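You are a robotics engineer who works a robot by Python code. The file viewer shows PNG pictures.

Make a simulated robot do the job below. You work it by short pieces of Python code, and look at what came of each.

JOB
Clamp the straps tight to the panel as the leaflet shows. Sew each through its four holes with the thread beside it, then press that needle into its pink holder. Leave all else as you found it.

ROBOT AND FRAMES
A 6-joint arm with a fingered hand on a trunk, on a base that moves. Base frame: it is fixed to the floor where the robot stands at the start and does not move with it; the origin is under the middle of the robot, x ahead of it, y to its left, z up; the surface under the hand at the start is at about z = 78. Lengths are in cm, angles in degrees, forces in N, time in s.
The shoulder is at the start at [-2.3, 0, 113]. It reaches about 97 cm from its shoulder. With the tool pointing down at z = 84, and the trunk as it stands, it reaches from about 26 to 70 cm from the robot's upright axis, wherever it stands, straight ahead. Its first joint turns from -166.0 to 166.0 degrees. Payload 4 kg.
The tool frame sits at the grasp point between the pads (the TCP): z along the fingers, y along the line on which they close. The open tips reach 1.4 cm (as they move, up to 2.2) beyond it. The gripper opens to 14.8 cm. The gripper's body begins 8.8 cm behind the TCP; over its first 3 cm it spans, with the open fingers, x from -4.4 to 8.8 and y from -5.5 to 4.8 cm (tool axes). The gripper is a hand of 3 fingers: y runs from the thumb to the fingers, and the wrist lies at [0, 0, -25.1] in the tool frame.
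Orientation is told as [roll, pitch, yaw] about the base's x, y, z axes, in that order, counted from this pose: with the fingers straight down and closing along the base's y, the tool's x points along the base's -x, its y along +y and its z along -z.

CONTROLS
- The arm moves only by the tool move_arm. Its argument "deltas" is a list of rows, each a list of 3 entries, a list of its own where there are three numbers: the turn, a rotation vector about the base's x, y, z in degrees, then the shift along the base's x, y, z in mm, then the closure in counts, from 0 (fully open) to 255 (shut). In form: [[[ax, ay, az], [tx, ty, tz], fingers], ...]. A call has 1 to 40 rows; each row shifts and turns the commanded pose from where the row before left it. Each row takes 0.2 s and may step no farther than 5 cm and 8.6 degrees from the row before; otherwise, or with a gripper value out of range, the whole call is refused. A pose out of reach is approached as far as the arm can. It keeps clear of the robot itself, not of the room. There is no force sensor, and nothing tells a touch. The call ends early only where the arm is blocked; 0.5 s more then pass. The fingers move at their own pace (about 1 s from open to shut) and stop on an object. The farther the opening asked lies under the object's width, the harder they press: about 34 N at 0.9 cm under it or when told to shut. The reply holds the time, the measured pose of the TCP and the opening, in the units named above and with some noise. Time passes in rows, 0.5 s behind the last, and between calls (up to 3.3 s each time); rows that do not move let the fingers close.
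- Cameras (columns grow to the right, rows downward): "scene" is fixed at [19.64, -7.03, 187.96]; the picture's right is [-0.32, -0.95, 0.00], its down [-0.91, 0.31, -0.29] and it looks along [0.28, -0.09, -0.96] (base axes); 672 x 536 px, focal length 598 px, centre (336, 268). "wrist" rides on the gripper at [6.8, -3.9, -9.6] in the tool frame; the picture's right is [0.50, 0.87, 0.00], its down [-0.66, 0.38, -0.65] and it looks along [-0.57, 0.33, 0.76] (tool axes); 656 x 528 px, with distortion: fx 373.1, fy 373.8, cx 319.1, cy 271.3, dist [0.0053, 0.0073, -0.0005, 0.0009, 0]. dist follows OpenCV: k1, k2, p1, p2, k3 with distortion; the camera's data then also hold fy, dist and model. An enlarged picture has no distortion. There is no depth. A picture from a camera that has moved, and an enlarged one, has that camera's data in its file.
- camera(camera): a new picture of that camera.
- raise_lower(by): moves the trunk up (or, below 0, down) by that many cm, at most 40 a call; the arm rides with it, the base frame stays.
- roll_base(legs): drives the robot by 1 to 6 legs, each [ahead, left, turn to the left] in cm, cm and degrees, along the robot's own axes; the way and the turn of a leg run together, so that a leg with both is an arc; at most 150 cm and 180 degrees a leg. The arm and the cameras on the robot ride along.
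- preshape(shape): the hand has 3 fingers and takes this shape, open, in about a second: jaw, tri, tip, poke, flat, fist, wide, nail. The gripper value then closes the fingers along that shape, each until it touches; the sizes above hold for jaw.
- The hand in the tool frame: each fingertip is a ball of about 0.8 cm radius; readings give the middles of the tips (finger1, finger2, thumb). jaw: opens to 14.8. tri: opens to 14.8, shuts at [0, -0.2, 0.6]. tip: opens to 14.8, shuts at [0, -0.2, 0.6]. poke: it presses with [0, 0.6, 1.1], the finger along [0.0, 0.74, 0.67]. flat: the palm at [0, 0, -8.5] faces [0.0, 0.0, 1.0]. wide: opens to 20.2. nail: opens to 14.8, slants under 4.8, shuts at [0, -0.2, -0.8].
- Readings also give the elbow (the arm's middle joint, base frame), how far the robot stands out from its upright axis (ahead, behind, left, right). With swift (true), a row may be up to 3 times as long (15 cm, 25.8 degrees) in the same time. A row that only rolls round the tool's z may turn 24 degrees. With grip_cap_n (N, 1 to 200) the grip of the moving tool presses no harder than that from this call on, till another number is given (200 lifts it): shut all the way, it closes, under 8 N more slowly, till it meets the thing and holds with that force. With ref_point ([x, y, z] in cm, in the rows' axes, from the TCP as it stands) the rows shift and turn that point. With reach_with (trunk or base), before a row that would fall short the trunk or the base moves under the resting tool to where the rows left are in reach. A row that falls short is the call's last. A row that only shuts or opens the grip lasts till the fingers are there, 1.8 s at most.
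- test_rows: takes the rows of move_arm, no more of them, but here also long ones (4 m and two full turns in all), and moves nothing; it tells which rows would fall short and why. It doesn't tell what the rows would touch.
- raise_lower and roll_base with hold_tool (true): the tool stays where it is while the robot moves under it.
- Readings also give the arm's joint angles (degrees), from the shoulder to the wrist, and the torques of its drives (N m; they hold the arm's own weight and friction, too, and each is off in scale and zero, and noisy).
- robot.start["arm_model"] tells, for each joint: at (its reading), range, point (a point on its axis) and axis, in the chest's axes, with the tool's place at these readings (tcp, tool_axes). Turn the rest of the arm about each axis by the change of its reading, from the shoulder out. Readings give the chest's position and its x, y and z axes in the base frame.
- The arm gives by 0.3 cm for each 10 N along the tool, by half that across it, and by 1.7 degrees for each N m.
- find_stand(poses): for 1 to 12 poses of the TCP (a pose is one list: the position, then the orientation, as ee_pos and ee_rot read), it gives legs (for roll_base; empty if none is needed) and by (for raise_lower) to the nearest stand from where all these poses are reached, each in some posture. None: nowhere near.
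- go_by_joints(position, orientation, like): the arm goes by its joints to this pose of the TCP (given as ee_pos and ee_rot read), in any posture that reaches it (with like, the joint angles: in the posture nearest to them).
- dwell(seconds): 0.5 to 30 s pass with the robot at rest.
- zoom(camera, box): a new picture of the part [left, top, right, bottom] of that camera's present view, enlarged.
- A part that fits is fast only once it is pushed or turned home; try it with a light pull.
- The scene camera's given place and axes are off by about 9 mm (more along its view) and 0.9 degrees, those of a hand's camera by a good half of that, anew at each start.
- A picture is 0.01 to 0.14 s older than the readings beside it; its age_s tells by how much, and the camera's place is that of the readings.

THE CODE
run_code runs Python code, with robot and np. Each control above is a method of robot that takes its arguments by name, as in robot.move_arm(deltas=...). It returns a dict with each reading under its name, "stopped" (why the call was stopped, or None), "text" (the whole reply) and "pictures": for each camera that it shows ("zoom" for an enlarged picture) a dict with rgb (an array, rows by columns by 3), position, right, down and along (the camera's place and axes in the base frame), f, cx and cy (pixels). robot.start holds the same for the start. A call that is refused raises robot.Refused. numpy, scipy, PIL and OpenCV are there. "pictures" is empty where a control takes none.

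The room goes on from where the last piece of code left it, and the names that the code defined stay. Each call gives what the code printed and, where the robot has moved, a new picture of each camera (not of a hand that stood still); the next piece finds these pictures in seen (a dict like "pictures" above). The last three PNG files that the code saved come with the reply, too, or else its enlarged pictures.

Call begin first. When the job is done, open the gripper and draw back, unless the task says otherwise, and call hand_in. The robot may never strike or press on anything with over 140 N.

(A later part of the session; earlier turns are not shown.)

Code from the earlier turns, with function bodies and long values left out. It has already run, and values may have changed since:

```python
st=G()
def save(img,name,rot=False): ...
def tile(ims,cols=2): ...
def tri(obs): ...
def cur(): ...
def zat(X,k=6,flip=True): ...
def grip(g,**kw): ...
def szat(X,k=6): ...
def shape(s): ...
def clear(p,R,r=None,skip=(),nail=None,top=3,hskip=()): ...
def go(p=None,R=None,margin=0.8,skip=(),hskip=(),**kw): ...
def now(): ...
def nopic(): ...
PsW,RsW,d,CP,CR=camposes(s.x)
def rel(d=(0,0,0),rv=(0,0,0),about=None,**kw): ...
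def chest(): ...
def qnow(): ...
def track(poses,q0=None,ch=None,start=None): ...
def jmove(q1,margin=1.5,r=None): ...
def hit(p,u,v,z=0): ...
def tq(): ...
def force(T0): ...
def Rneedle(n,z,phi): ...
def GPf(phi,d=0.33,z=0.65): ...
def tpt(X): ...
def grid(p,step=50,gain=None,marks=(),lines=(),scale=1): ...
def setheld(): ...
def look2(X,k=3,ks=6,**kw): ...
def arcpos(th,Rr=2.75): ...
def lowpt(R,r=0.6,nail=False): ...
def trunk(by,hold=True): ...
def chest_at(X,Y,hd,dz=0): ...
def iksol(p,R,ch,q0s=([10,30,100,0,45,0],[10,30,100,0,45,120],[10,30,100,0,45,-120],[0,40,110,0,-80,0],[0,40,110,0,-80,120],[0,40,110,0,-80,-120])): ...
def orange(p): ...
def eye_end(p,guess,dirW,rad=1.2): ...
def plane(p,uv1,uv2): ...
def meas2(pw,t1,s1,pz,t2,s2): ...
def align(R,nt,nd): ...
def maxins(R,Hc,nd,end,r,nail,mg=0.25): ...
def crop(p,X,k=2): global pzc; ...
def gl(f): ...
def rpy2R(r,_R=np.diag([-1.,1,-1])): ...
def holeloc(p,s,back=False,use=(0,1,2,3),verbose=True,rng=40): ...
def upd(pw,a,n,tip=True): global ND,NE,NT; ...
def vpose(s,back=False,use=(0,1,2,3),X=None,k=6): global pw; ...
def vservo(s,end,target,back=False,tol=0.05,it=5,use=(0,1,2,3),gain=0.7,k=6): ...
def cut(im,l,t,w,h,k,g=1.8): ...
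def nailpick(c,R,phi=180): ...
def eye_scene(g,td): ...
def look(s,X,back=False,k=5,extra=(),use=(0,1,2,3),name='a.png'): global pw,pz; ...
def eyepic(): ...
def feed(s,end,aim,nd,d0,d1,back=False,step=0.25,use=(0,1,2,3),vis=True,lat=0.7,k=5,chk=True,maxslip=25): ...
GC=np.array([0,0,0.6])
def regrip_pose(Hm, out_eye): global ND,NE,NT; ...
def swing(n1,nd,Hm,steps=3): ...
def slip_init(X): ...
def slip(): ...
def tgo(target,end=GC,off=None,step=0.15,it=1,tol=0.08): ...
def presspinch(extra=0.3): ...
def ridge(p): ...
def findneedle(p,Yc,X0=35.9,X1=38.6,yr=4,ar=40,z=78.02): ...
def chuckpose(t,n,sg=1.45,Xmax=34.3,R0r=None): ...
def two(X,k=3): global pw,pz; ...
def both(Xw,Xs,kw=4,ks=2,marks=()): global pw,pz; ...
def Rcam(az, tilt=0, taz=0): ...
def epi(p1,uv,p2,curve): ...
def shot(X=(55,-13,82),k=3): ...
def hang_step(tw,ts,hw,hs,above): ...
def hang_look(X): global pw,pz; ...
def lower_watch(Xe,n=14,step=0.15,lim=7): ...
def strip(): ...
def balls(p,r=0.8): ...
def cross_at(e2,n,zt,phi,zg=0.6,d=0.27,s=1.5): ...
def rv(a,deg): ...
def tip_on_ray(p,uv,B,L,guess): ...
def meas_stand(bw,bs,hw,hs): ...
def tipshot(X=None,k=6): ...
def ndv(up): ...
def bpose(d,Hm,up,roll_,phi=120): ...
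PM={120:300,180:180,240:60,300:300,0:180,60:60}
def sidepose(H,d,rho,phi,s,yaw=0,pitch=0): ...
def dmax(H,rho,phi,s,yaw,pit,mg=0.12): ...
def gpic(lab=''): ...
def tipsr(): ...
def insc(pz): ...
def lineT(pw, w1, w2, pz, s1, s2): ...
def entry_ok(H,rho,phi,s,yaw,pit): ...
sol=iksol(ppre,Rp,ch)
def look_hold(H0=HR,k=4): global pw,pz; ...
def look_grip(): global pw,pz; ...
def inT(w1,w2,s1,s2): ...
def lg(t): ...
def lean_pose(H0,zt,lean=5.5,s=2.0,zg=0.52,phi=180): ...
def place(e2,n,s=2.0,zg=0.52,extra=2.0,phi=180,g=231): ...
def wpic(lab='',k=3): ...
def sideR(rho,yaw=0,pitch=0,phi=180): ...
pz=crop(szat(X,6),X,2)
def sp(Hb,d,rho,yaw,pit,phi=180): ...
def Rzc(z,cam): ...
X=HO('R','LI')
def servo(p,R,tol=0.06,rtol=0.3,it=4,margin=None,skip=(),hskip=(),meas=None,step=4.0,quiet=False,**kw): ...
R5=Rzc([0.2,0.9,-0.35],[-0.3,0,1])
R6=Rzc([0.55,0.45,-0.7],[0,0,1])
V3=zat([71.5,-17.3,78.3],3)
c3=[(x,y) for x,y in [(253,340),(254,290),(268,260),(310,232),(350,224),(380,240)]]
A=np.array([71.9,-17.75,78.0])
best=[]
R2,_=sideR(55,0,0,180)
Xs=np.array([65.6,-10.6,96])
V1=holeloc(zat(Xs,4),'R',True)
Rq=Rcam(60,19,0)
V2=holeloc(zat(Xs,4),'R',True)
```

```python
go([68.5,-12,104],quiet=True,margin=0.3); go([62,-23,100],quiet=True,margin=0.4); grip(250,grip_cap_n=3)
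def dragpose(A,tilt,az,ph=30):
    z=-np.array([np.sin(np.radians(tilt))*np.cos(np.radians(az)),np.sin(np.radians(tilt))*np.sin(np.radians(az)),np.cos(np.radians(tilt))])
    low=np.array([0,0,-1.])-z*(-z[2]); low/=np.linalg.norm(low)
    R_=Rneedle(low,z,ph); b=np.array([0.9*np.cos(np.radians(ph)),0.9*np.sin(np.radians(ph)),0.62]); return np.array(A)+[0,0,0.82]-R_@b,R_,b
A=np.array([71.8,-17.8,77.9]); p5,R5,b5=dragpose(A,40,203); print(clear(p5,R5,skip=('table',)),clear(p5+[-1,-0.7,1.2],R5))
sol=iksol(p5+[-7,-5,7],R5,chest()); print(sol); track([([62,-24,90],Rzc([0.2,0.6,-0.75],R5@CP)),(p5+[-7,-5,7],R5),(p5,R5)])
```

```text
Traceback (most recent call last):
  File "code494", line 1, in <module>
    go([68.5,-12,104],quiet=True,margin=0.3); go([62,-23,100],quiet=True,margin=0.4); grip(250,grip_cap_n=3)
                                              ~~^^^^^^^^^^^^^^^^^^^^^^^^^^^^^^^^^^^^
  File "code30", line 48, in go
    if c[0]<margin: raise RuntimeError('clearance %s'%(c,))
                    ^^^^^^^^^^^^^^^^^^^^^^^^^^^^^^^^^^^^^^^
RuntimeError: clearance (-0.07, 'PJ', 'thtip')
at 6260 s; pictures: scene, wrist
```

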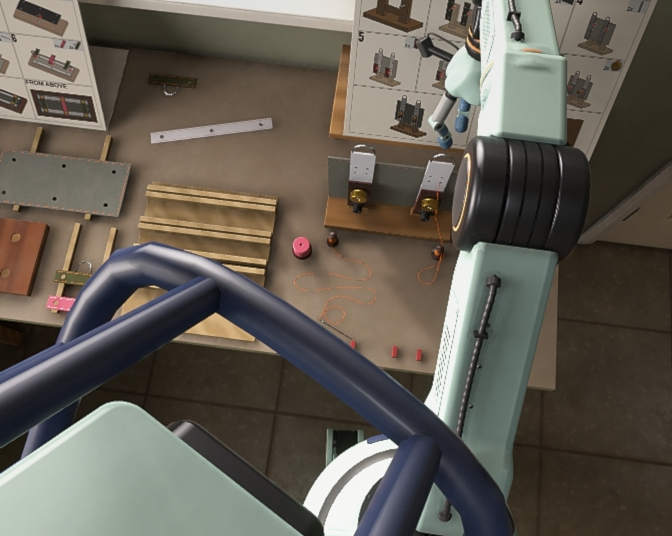

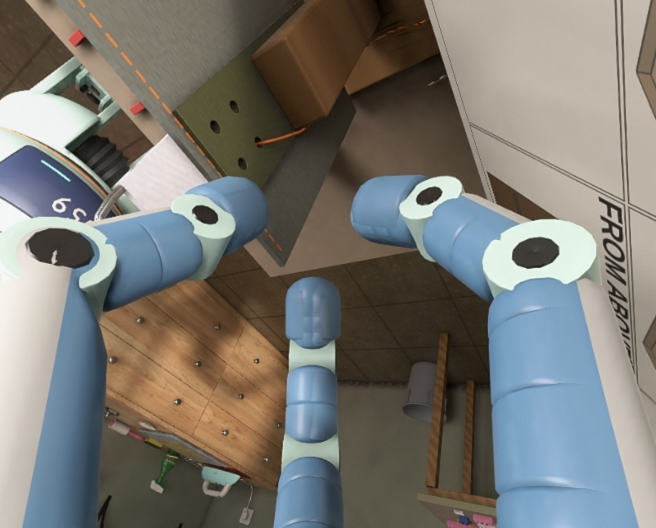

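```python
go([68,-22,104],quiet=True,margin=0.4); go([60,-24,100],Rcam(60,0,0),quiet=True,margin=0.4); grip(250,grip_cap_n=3); now()
def dragpose(A,tilt,az,ph=30):
    z=-np.array([np.sin(np.radians(tilt))*np.cos(np.radians(az)),np.sin(np.radians(tilt))*np.sin(np.radians(az)),np.cos(np.radians(tilt))])
    low=np.array([0,0,-1.])-z*(-z[2]); low/=np.linalg.norm(low)
    R_=Rneedle(low,z,ph); b=np.array([0.9*np.cos(np.radians(ph)),0.9*np.sin(np.radians(ph)),0.62]); return np.array(A)+[0,0,0.82]-R_@b,R_,b
A=np.array([71.8,-17.8,77.9]); p5,R5,b5=dragpose(A,40,203); print(clear(p5,R5,skip=('table',)),clear(p5+[-1,-0.7,1.2],R5),R5@CP)
sol=iksol(p5+[-7,-5,7],R5,chest()); print(sol,qnow()); track([([60,-24,90],Rzc([0.2,0.6,-0.75],R5@CP)),(p5+[-7,-5,7],R5),(p5,R5)])
```

```text
[(0.33, 'jigbase', 'f2tip'), (0.83, 'PJ', 'palm'), (0.96, 'leaflet', 'palm')] [(0.85, 'table', 'f1tip'), (1.18, 'jigbase', 'f2tip'), (1.29, 'leaflet', 'th0')] [-5.818 -9.307  4.458]
[([27.0, 41.0, 121.0, -64.0, -35.0, -100.0], 26), ([27.0, 41.0, 121.0, 116.0, 35.0, 80.0], 26)] [ 17.8  23.5 105.7   2.4  45.9  42.7]
  q [  36.   44.  103.   53.   56. -181.] min|j6| 22  limit margin -9  minJ2 21 err 0.00
  q [  27.   41.  121.  116.   35. -280.] min|j6| 33  limit margin -108  minJ2 40 err 0.00
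  q [  18.   54.  107.  126.   31. -281.] min|j6| 31  limit margin -109  minJ2 44 err 0.00
at 6268 s; pictures: scene, wrist
```

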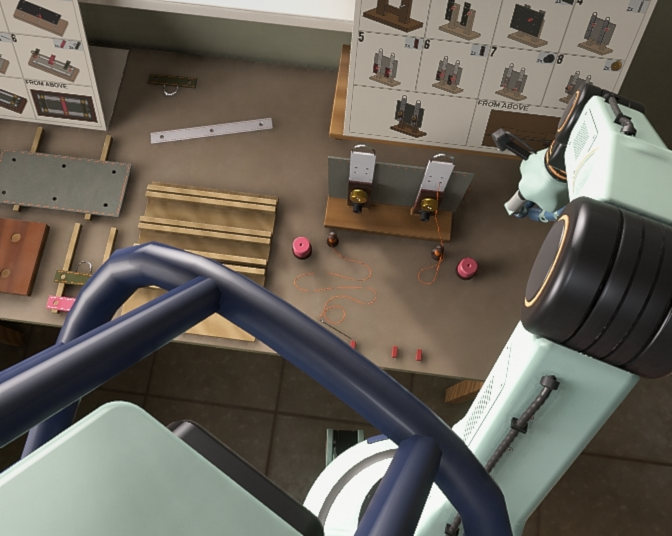

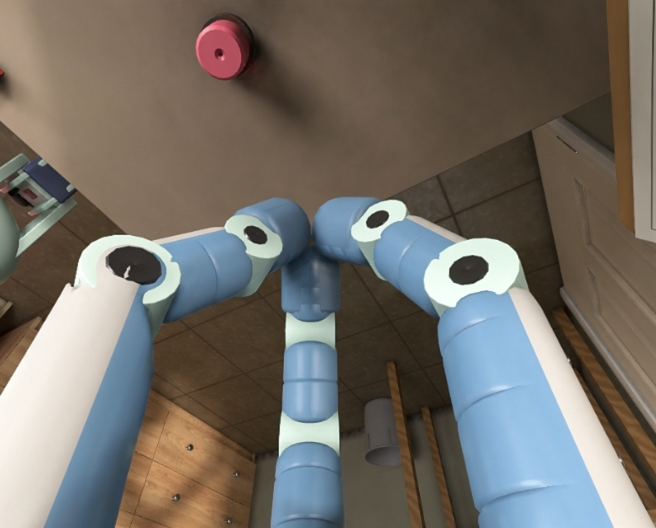

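```python
sol=iksol(p5+[-10,-7,10],R5,chest()); print(sol); q1=np.array([s for s in sol if s[0][3]>0][0][0])
jmove(q1); now(); go(p5+[-4,-2.5,3],R5,quiet=True,margin=0.5,step=2); now()
V1=zat(A,3); go(p5+[-0.6,-0.5,1.3],R5,quiet=True,margin=0.4,step=1); now(); V2=zat(A,4); print(st.tp.round(2),tpt(b5).round(2))
nopic(); save(tile([grid(V1,gain=1.8,marks=[A+[0,0,0.1]]),grid(V2,gain=1.8,marks=[A+[0,0,0.1]])]),'a.png')
```

```text
[([32.0, 36.0, 125.0, -70.0, -36.0, -97.0], 22), ([32.0, 36.0, 125.0, 110.0, 36.0, 83.0], 22)]
Traceback (most recent call last):
  File "code496", line 2, in <module>
    jmove(q1); now(); go(p5+[-4,-2.5,3],R5,quiet=True,margin=0.5,step=2); now()
    ~~~~~^^^^
  File "code85", line 13, in jmove
    if c[0]<margin: raise RuntimeError('clearance %s'%(c,))
                    ^^^^^^^^^^^^^^^^^^^^^^^^^^^^^^^^^^^^^^^
RuntimeError: clearance (1.31, 'PJ', 'th1')
at 6268 s; pictures: none, as the robot has not moved
```

```python
go([56,-28,98],quiet=True); now()
sol=iksol(p5+[-11,-10,11],R5,chest()); q1=np.array([s for s in sol if s[0][3]>0][0][0])
jmove(q1); now(); go(p5+[-4,-2.5,3],R5,quiet=True,margin=0.5,step=2); now()
V1=zat(A,3); go(p5+[-0.6,-0.5,1.3],R5,quiet=True,margin=0.4,step=1); now(); V2=zat(A,4); print(st.tp.round(2),tpt(b5).round(2))
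nopic(); save(tile([grid(V1,gain=1.8,marks=[A+[0,0,0.1]]),grid(V2,gain=1.8,marks=[A+[0,0,0.1]])]),'a.png')
```

```text
t 6278.9 W [ 61.34 -27.7   90.81] [-22.2 -33.4  59.8] w 0.21 J [36, 35, 124, 101, 36, 88]
[ 71.45 -17.99  81.12] [ 71.18 -18.1   80.07]
at 6285 s; pictures: scene, wrist, z.png, a.png
```

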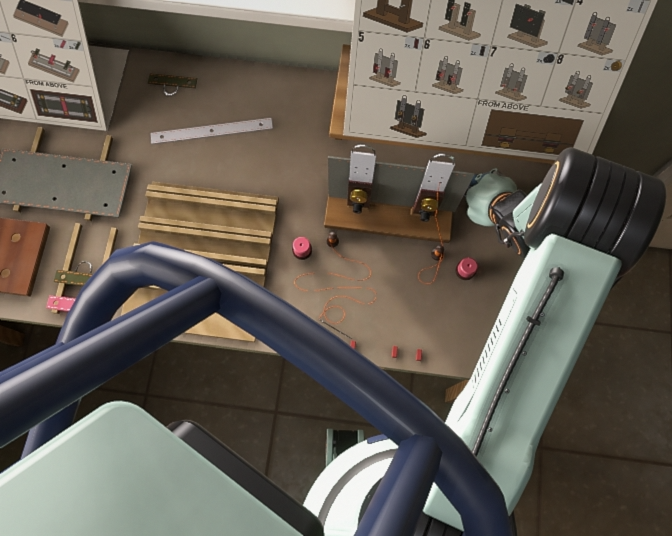

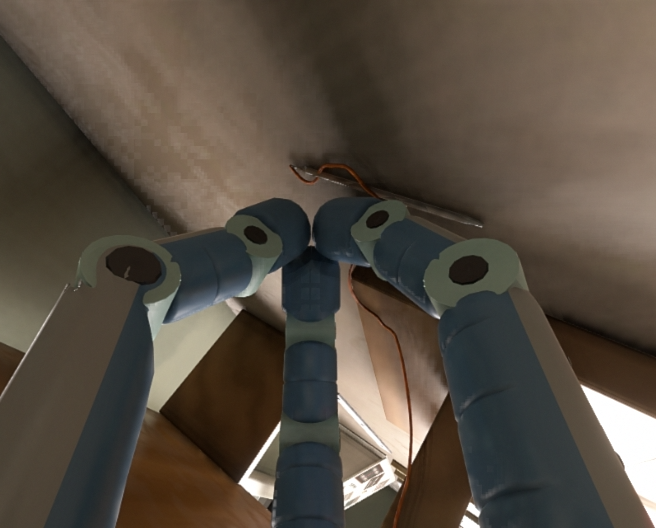

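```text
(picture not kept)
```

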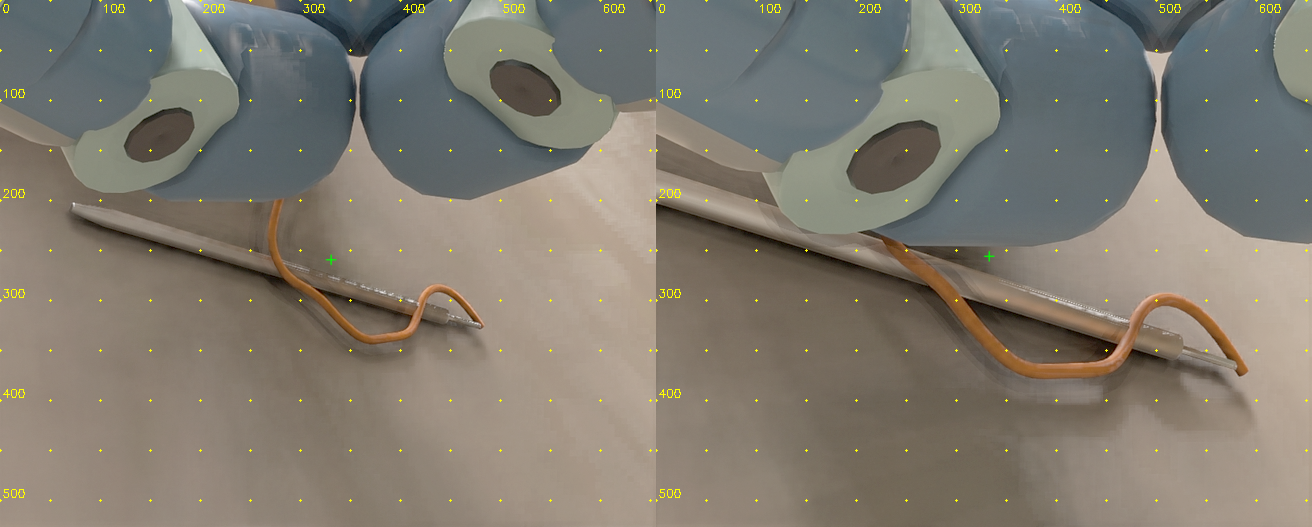

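```python
print(tri([(V1,372,340),(V2,385,372)]),hit(V2,385,372,78.05).round(2),hit(V1,372,340,78.05).round(2),'eye',hit(V2,588,372,78.02).round(2),'tip',hit(V1,72,208,78.02).round(2))
A=hit(V2,385,372,78.1); A[2]=77.9; 
rel(np.r_[(A-tpt(b5))[:2],0],step=0.5); now(); T0=tq()
rel([0,0,78.95-tpt(b5)[2]],step=0.25); now(); print(tpt(b5).round(2),force(T0).round(1)); a0=zat(A,4)
for i in range(3):
    rel([0,0,-0.12],step=0.12); now(); print(tpt(b5).round(2),force(T0).round(1),(cur()[0]-st.tp).round(2))
a1=zat(A,4); nopic(); save(tile([grid(a0,gain=1.8,marks=[A+[0,0,0.1]]),grid(a1,gain=1.8,marks=[A+[0,0,0.1]])]),'a.png')
```

```text
(array([ 71.356, -20.021,  78.844]), [0.057, 0.057]) [ 72.08 -19.07  78.05] [ 72.14 -19.26  78.05] eye [ 74.6  -18.25  78.02] tip [ 67.43 -18.47  78.02]
[ 72.07 -19.1   78.99] [-1.4 -0.2  2.9]
[ 72.1  -19.15  78.88] [-0.7  0.6  5.5] [-0.04 -0.17 -0.17]
[ 72.15 -19.16  78.81] [-2.3  1.7 10.1] [-0.09 -0.16 -0.22]
[ 72.14 -19.16  78.81] [-2.5  2.3 12.9] [-0.08 -0.16 -0.33]
at 6297 s; pictures: scene, wrist, z.png, a.png
```

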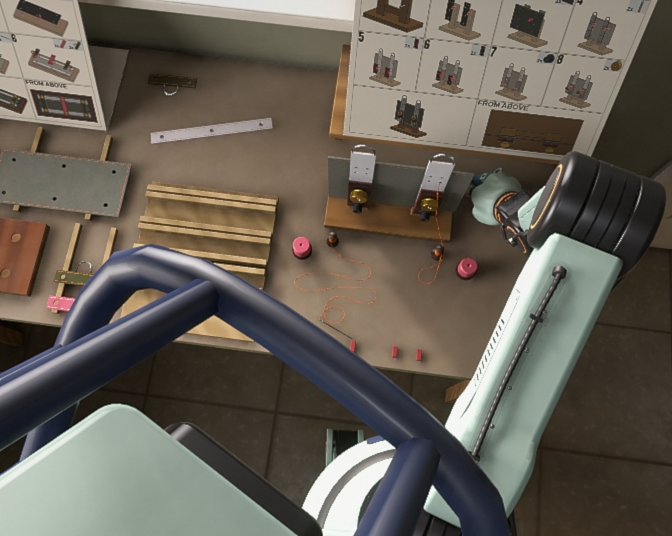

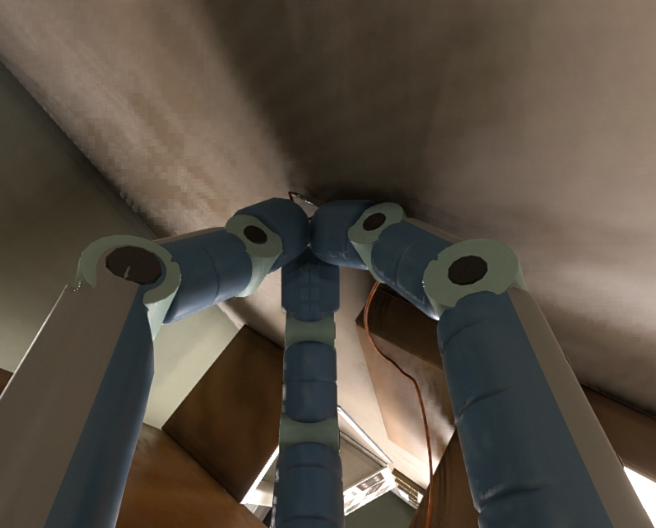

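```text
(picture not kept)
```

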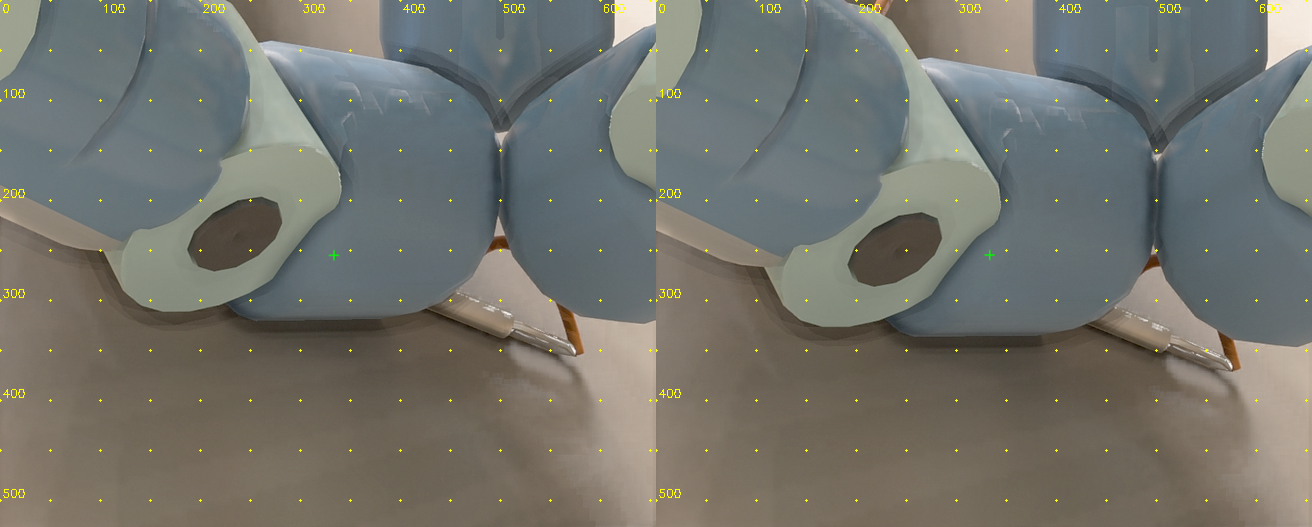

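```python
rel([0,0,0.18],step=0.1); now(); print(force(T0).round(1))
for i in range(3):
    rel([-3,-1.8,0],step=0.5); now(); print(tpt(b5).round(2),force(T0).round(1))
rel([0,0,3],step=0.5); go(cur()[0]+[-3,-3,4],quiet=True); now()
V1=zat([65,-23,78],1.6); b=szat([65,-22,78],4); nopic(); save(tile([grid(V1,gain=1.6),grid(b,gain=1.4)]),'a.png')
```

```text
[ 1.5  2.1 12. ]
[ 69.2  -21.02  78.98] [ 1.3 -1.1  7.9]
[ 66.2  -22.71  78.91] [1.7 1.1 8.7]
[ 62.9  -24.32  79.  ] [1.7 0.4 8.9]
at 6313 s; pictures: scene, wrist, z.png, a.png
```

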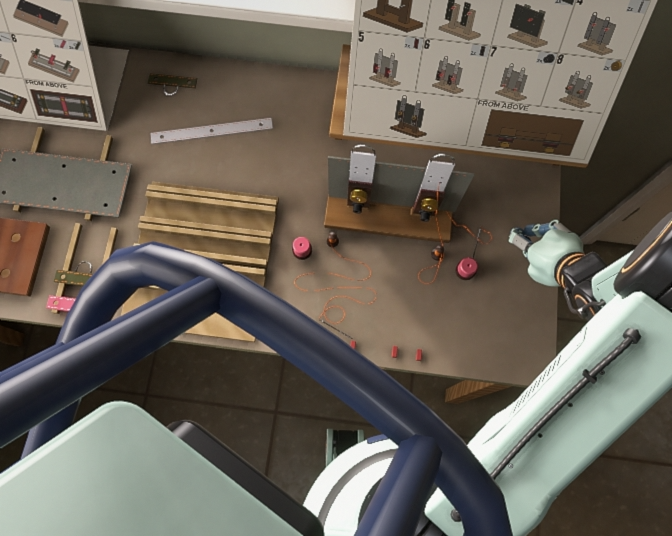

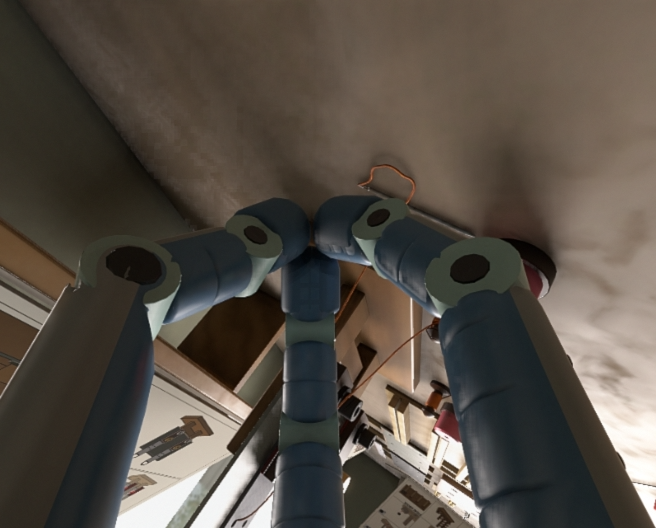

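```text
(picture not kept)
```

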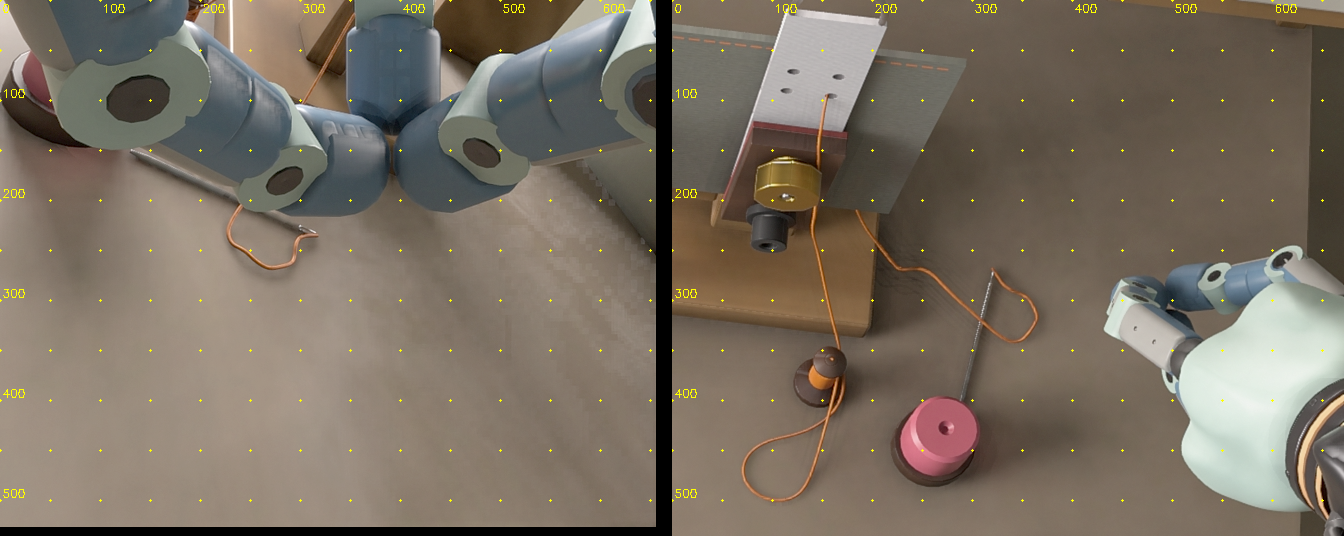

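```python
P=[hit(b,x-672,y,77.98) for x,y in [(993,270),(1008,287),(1025,295),(1037,316),(1020,341)]]; print(np.round(P,2),GC)
q=qnow(); go(cur()[0]+[-2,0,6],quiet=True); now(); sol=iksol([58,-26,92],Rcam(40),chest()); print(sol)
jmove(np.array([s for s in sol if s[0][4]>0][0][0])); now(); shape('nail'); grip(215,grip_cap_n=5)
def nail_over(c,u,azpref,h=2.0):
    u=np.array([u[0],u[1],0.]); u/=np.linalg.norm(u); best=None
    for ph in range(0,360,60):
        R_=Rneedle(u,[0,0,-1],ph); cam=R_@CP; da=abs((np.degrees(np.arctan2(cam[1],cam[0]))-azpref+180)%360-180)
        if best is None or da<best[0]: best=(da,ph,R_)
    _,ph,R_=best; g_=GPf(PM[ph],0.2,0); p_=np.array([c[0],c[1],78.0])-R_@g_; print(ph,clear(p_,R_,skip=('table',)))
    go(p_+[0,0,h+3],R_,quiet=True,margin=0.5); go(p_+[0,0,h],R_,quiet=True,margin=0.3,step=1.5); now(); return g_
gN=nail_over((P[2]+P[3])/2,P[3]-P[2],30)
c=tpt(gN); c[2]=77.98; pw=zat(c,3); nopic(); save(grid(pw,gain=1.5,marks=[c]),'a.png')
```

```text
[[ 64.82 -21.29  77.98]
 [ 64.04 -22.06  77.98]
 [ 63.74 -22.89  77.98]
 [ 62.75 -23.53  77.98]
 [ 61.38 -22.79  77.98]] [0.  0.  0.6]
[([20.0, 31.0, 110.0, 3.0, 34.0, 59.0], 37), ([20.0, 31.0, 110.0, -177.0, -34.0, -121.0], -13)]
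t 6323.2 W [ 58.41 -26.09  91.92] [   0.2   -0.1 -169.3] w 0.21 J [20, 31, 110, 3, 34, 59]
180 [(1.09, 'PJ', 'cam'), (2.06, 'leaflet', 'cam'), (2.27, 'holdR', 'th1')]
at 6332 s; pictures: scene, wrist, z.png, a.png
```

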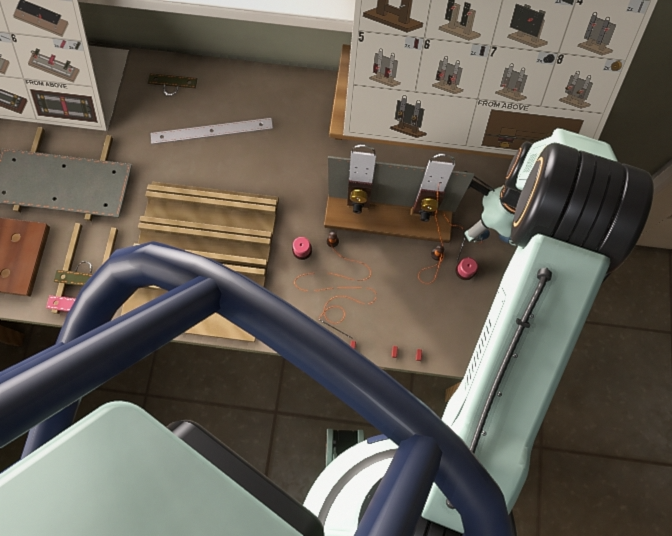

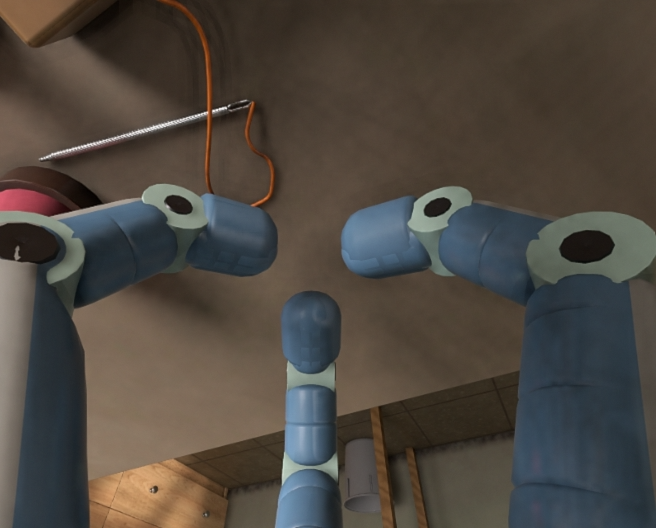

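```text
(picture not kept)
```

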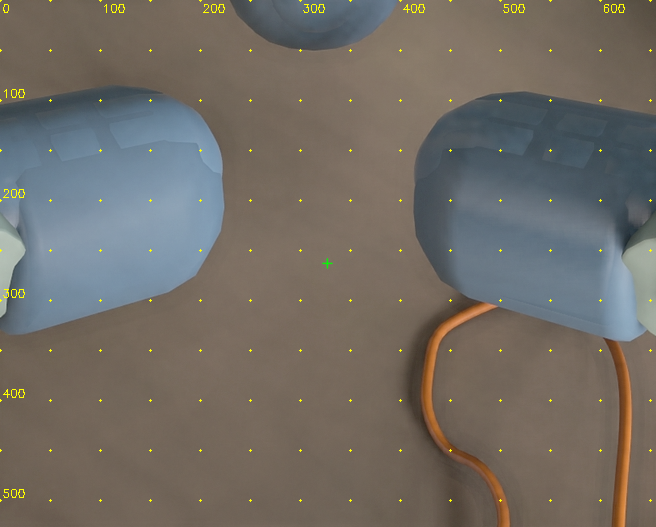

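```python
c0=hit(pw,430,375,77.98); now(); pw=zat(c0,3)
def orange_pts(p):
    I=p['rgb'].astype(int); m=(I[...,0]>1.55*I[...,1])&(I[...,0]>2.2*I[...,2])&(I[...,0]>80); v,u=np.nonzero(m); return u,v
u_,v_=orange_pts(pw); Q=np.array([hit(pw,a,b_,77.98) for a,b_ in zip(u_[::5],v_[::5])]); k=np.argmin(np.linalg.norm(Q-c0,axis=1)); c=Q[np.linalg.norm(Q-Q[k],axis=1)<0.4].mean(0); print(c0.round(2),c.round(2))
d=c-tpt(gN); print(clear(st.tp+[d[0],d[1],78-st.tp[2]],st.tR,skip=('table',)))
grip(226); rel([d[0],d[1],-1.0],step=0.7); now(); d=c-tpt(gN); rel([d[0],d[1],-0.4],step=0.3); now(); a0=zat(c,3)
presspinch(0.3); a1=zat(c,3); rel([0,0,2.5],step=0.4); now(); a2=zat(st.tp+[0,0,-2],2)
nopic(); save(tile([grid(a0,gain=1.5,marks=[c]),grid(a1,gain=1.5),grid(a2,gain=1.5)]),'a.png')
```

```text
[ 62.93 -21.24  77.98] [ 62.8  -21.1   77.98]
[(0.43, 'postR', 'cam'), (0.46, 'PJ', 'cam'), (1.13, 'GR', 'cam')]
[ 62.98 -21.46  78.08]
[ 62.95 -21.35  77.96] [-0.6  0.3  6.3]
[ 62.93 -21.31  78.15] [[0.59, 0.38, -0.63], [-0.68, 0.37, -0.64], [-0.04, -0.67, -0.66]]
at 6350 s; pictures: scene, wrist, z.png, a.png
```

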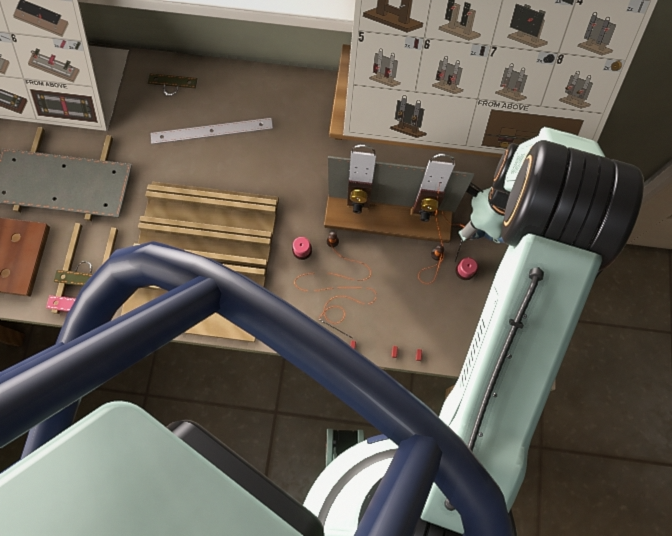

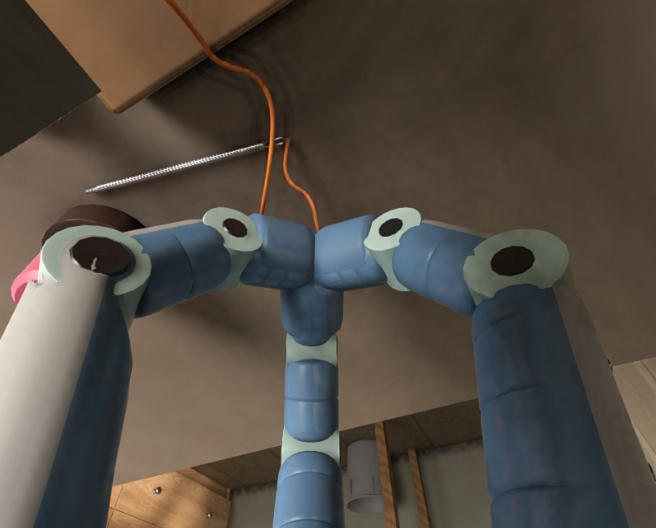

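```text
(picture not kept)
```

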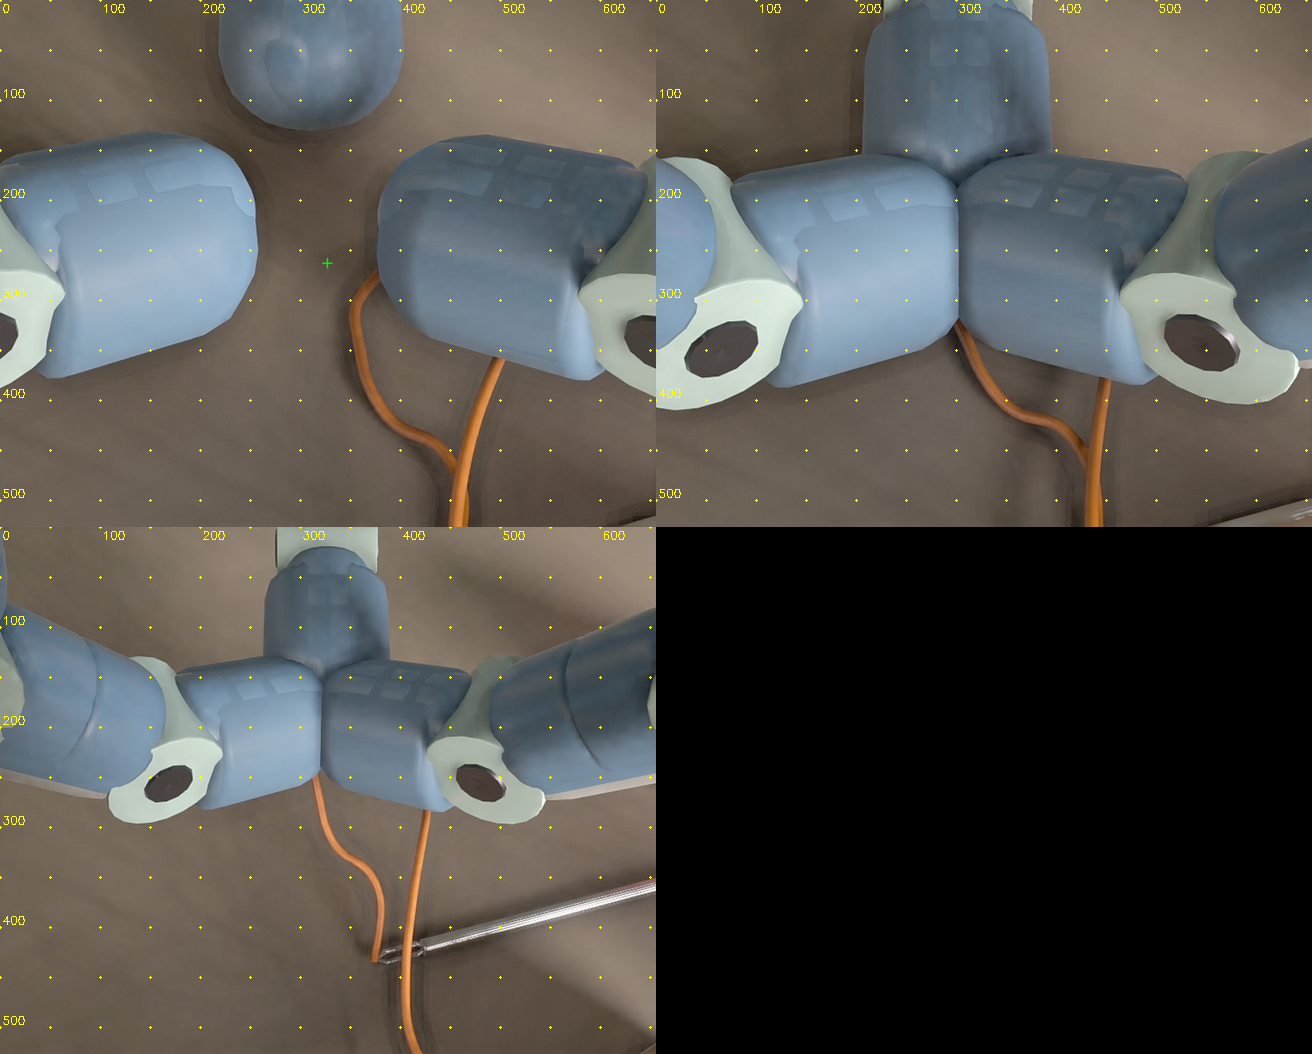

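```python
rel([0,-2,4],step=0.6); rel([-1,-1,9],step=0.8); go([55.4,-19,96],Rcam(50),step=0.6,astep=3,quiet=True); robot.dwell(seconds=3); now(); print(st.tp.round(2))
X=st.tp+[0,0,-10.5]; pw=zat(X,3); pz=crop(szat(X,6),X,2); nopic(); save(tile([grid(pw,gain=1.3),grid(pz,gain=1.3)]),'a.png')
```

```text
Traceback (most recent call last):
  File "code502", line 1, in <module>
    rel([0,-2,4],step=0.6); rel([-1,-1,9],step=0.8); go([55.4,-19,96],Rcam(50),step=0.6,astep=3,quiet=True); robot.dwell(seconds=3); now(); print(st.tp.round(2))
                                                     ~~^^^^^^^^^^^^^^^^^^^^^^^^^^^^^^^^^^^^^^^^^^^^^^^^^^^^
  File "code30", line 48, in go
    if c[0]<margin: raise RuntimeError('clearance %s'%(c,))
                    ^^^^^^^^^^^^^^^^^^^^^^^^^^^^^^^^^^^^^^^
RuntimeError: clearance (0.76, 'SR', 'cam')
at 6358 s; pictures: scene, wrist
```

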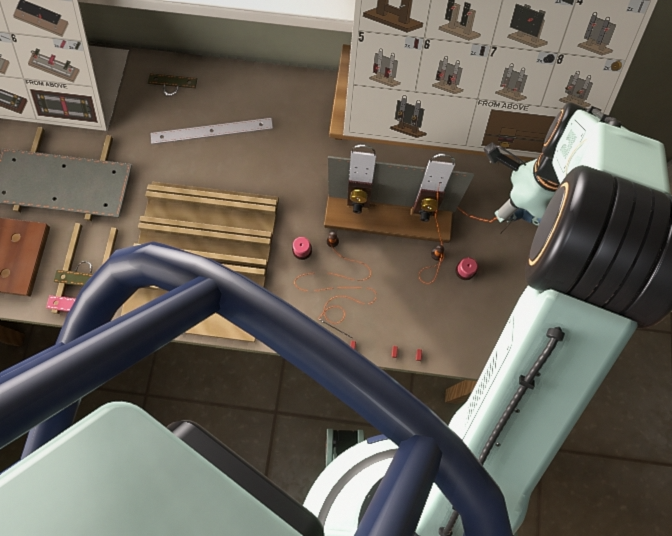

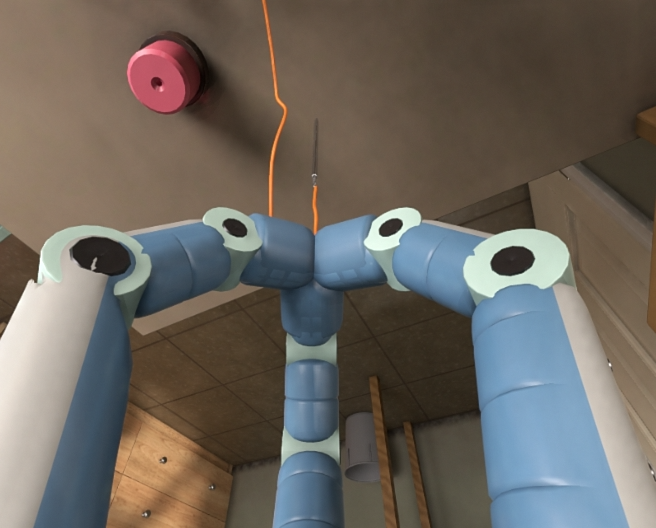

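```python
go([57,-22,96],Rcam(65),step=0.6,astep=3,quiet=True,margin=0.5); go([55.4,-18.8,95.5],Rcam(65),step=0.4,quiet=True,margin=0.5); robot.dwell(seconds=3); now(); print(st.tp.round(2))
X=st.tp+[0,0,-11]; pw=zat(X,4); pz=crop(szat(X,6),X,2); nopic(); save(tile([grid(pw,gain=1.3),grid(pz,gain=1.3)]),'a.png')
```

```text
[ 55.45 -18.63  95.55]
at 6371 s; pictures: scene, wrist, z.png, a.png
```

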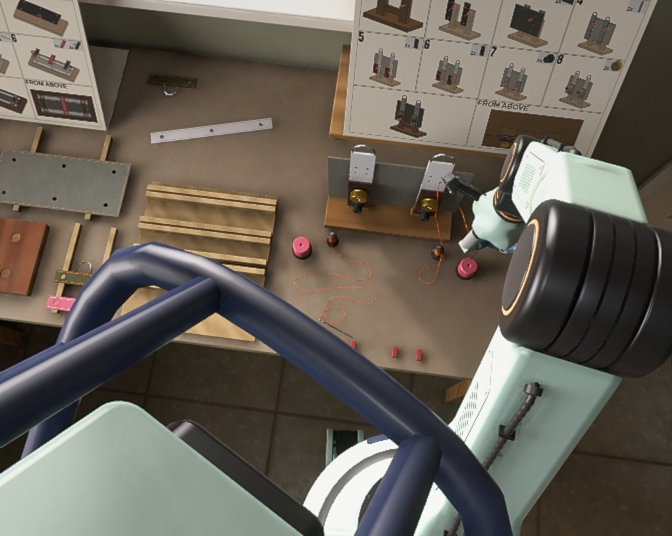

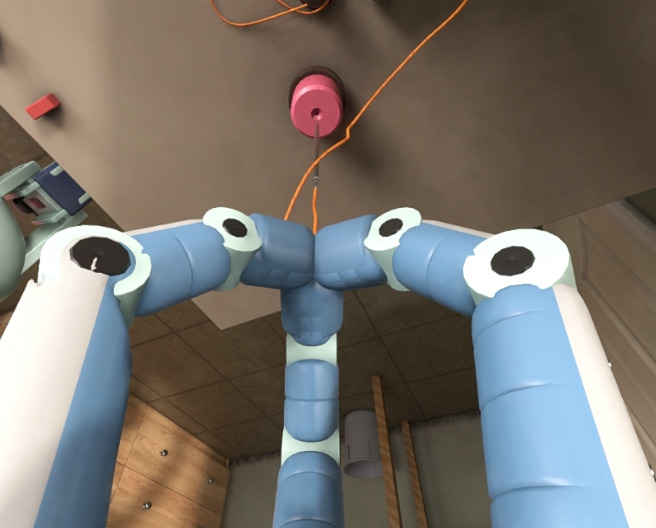

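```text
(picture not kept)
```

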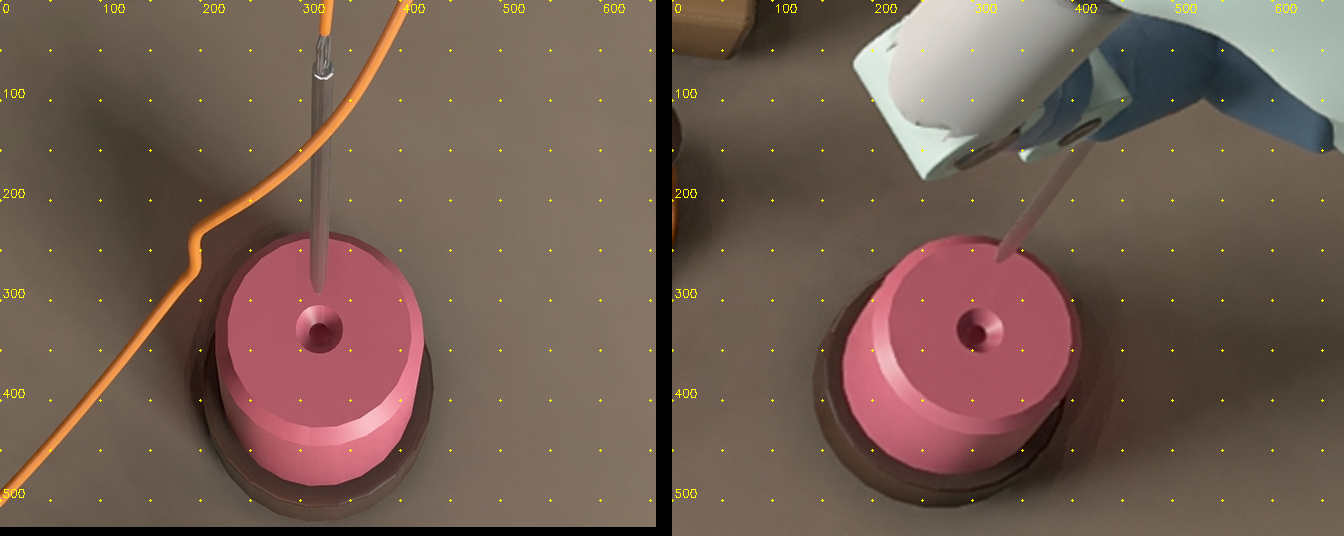

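```python
h=hang_step((318,293),(327,262),(319,329),(308,330),0.4); hang_look(h+[0,0,0.5])
```

```text
tip [ 55.67 -18.51  84.18] [0.049, 0.049] hole [ 55.45 -18.84  81.49] [0.033, 0.033] d [-0.21 -0.34 -2.69] tip-TCP [  0.22   0.13 -11.37]
at 6379 s; pictures: scene, wrist, z.png, a.png
```

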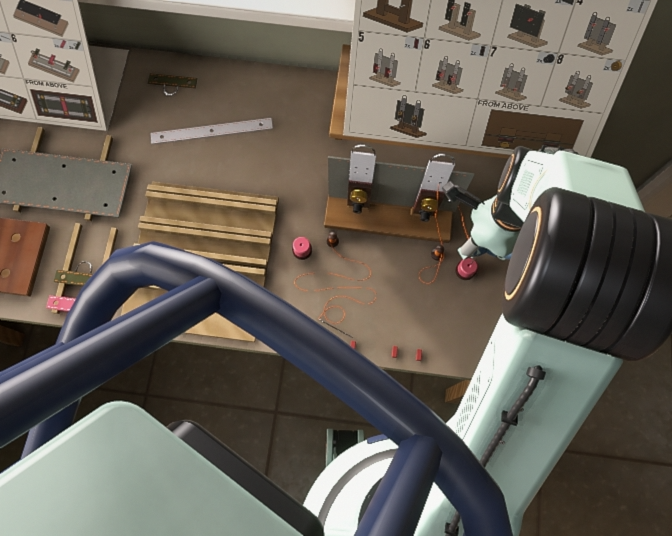

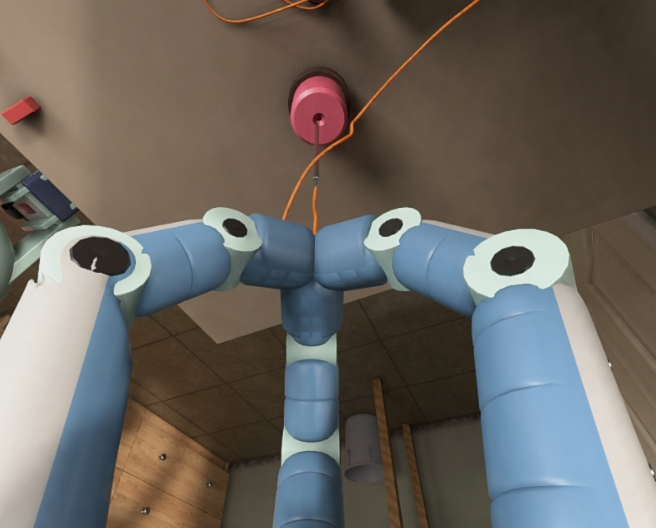

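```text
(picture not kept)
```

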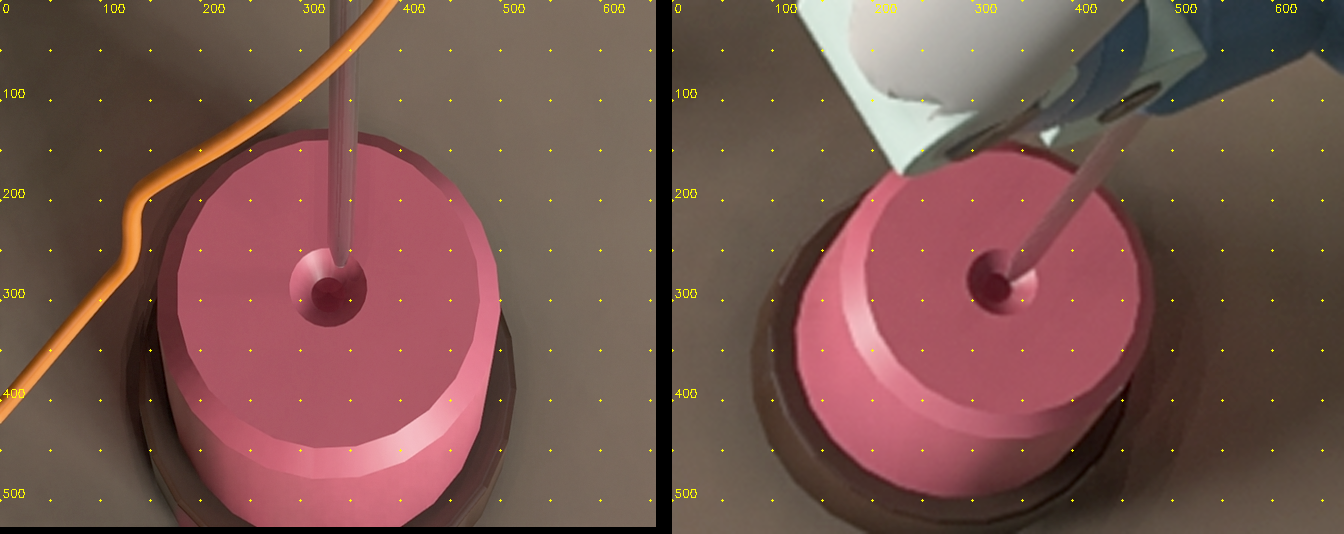

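```python
def hang_in(tw,ts,hw,hs,depth=1.2):
    t,er=tri([(pw,*tw),(pz,*ts)]); hh,er=tri([(pw,*hw),(pz,*hs)]); d=hh-t; print(t.round(2),hh.round(2))
    rel([d[0]*0.8,d[1]*0.8,0],step=0.08); robot.dwell(seconds=0.7); rel([0,0,d[2]-depth],step=0.12); robot.dwell(seconds=0.5); now(); hang_look(hh+[0,0,0.5])
hang_in((341,267),(338,280),(328,287),(330,283))
```

```text
[ 55.34 -18.84  81.92] [ 55.45 -18.86  81.46]
at 6388 s; pictures: scene, wrist, z.png, a.png
```

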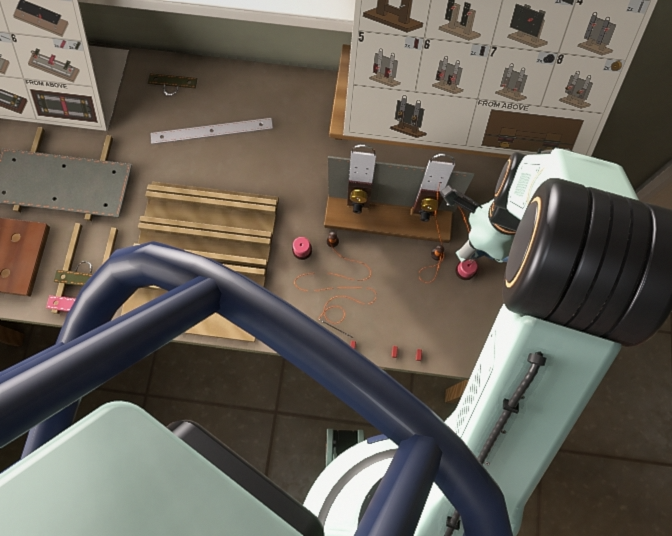

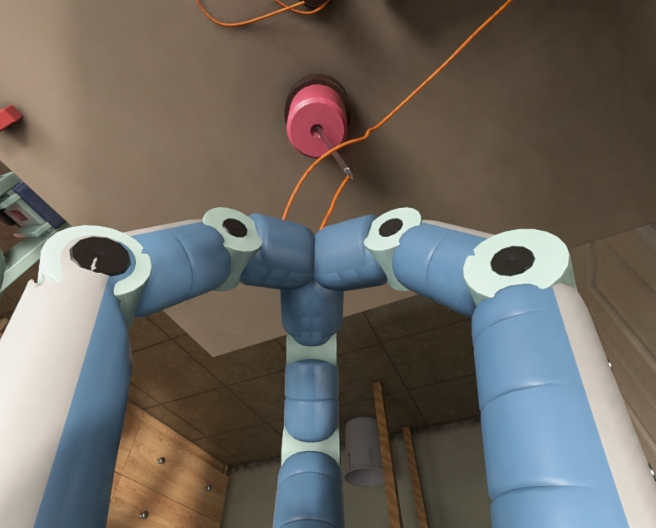

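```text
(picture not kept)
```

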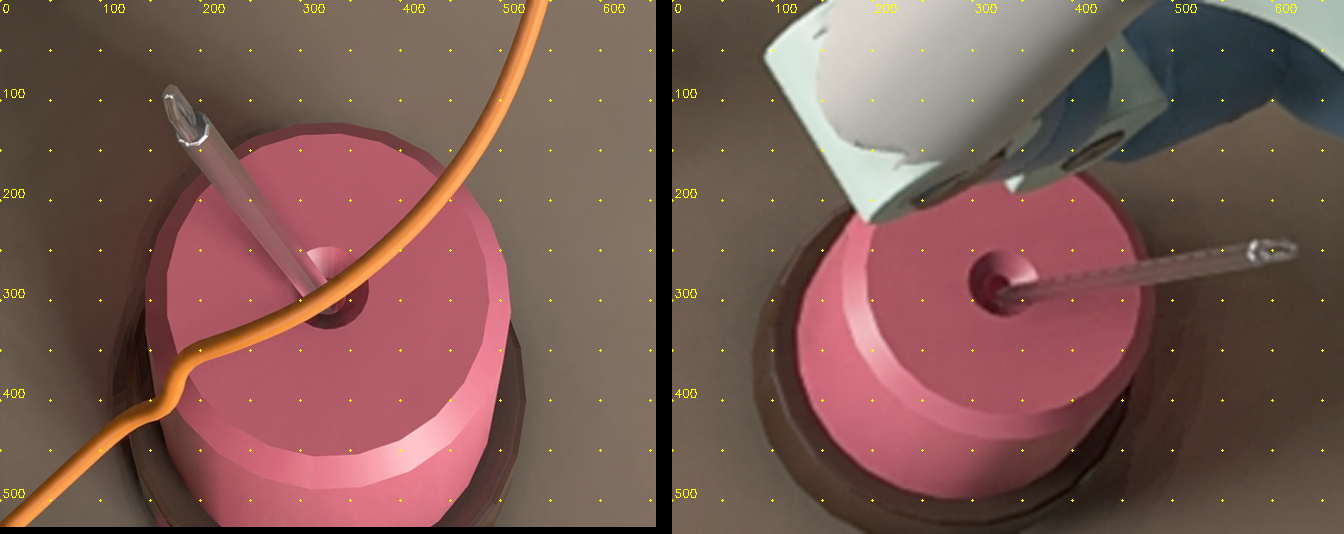

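```python
now(); a=zat(st.tp+[0,0,-4],3); rel([0,0,0.8],step=0.1); robot.dwell(seconds=1.5); now(); hang_look(h+[0,0,0.5]); save(tile([grid(pw,gain=1.3),grid(pz,gain=1.3),grid(a,gain=1.3)]),'a.png')
```

```text
at 6397 s; pictures: scene, wrist, z.png, a.png
```

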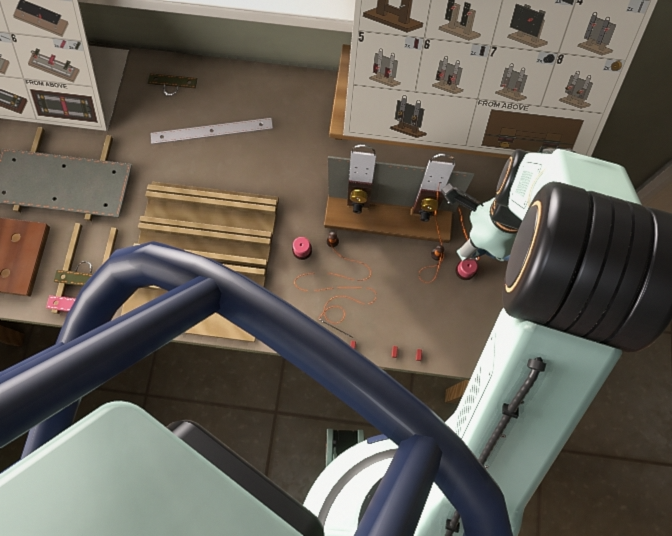

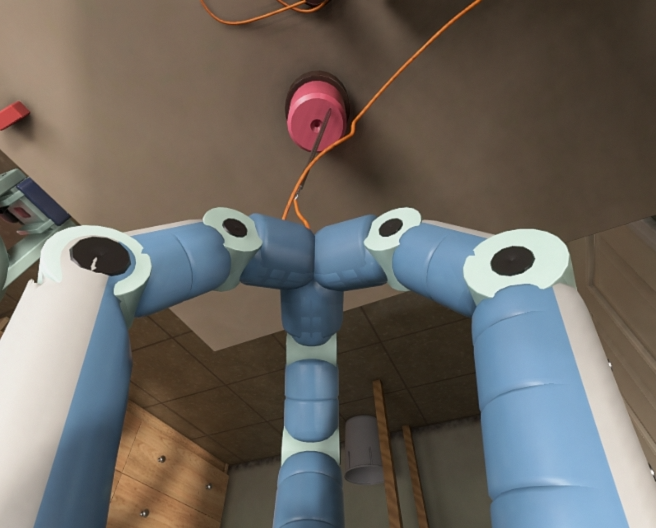

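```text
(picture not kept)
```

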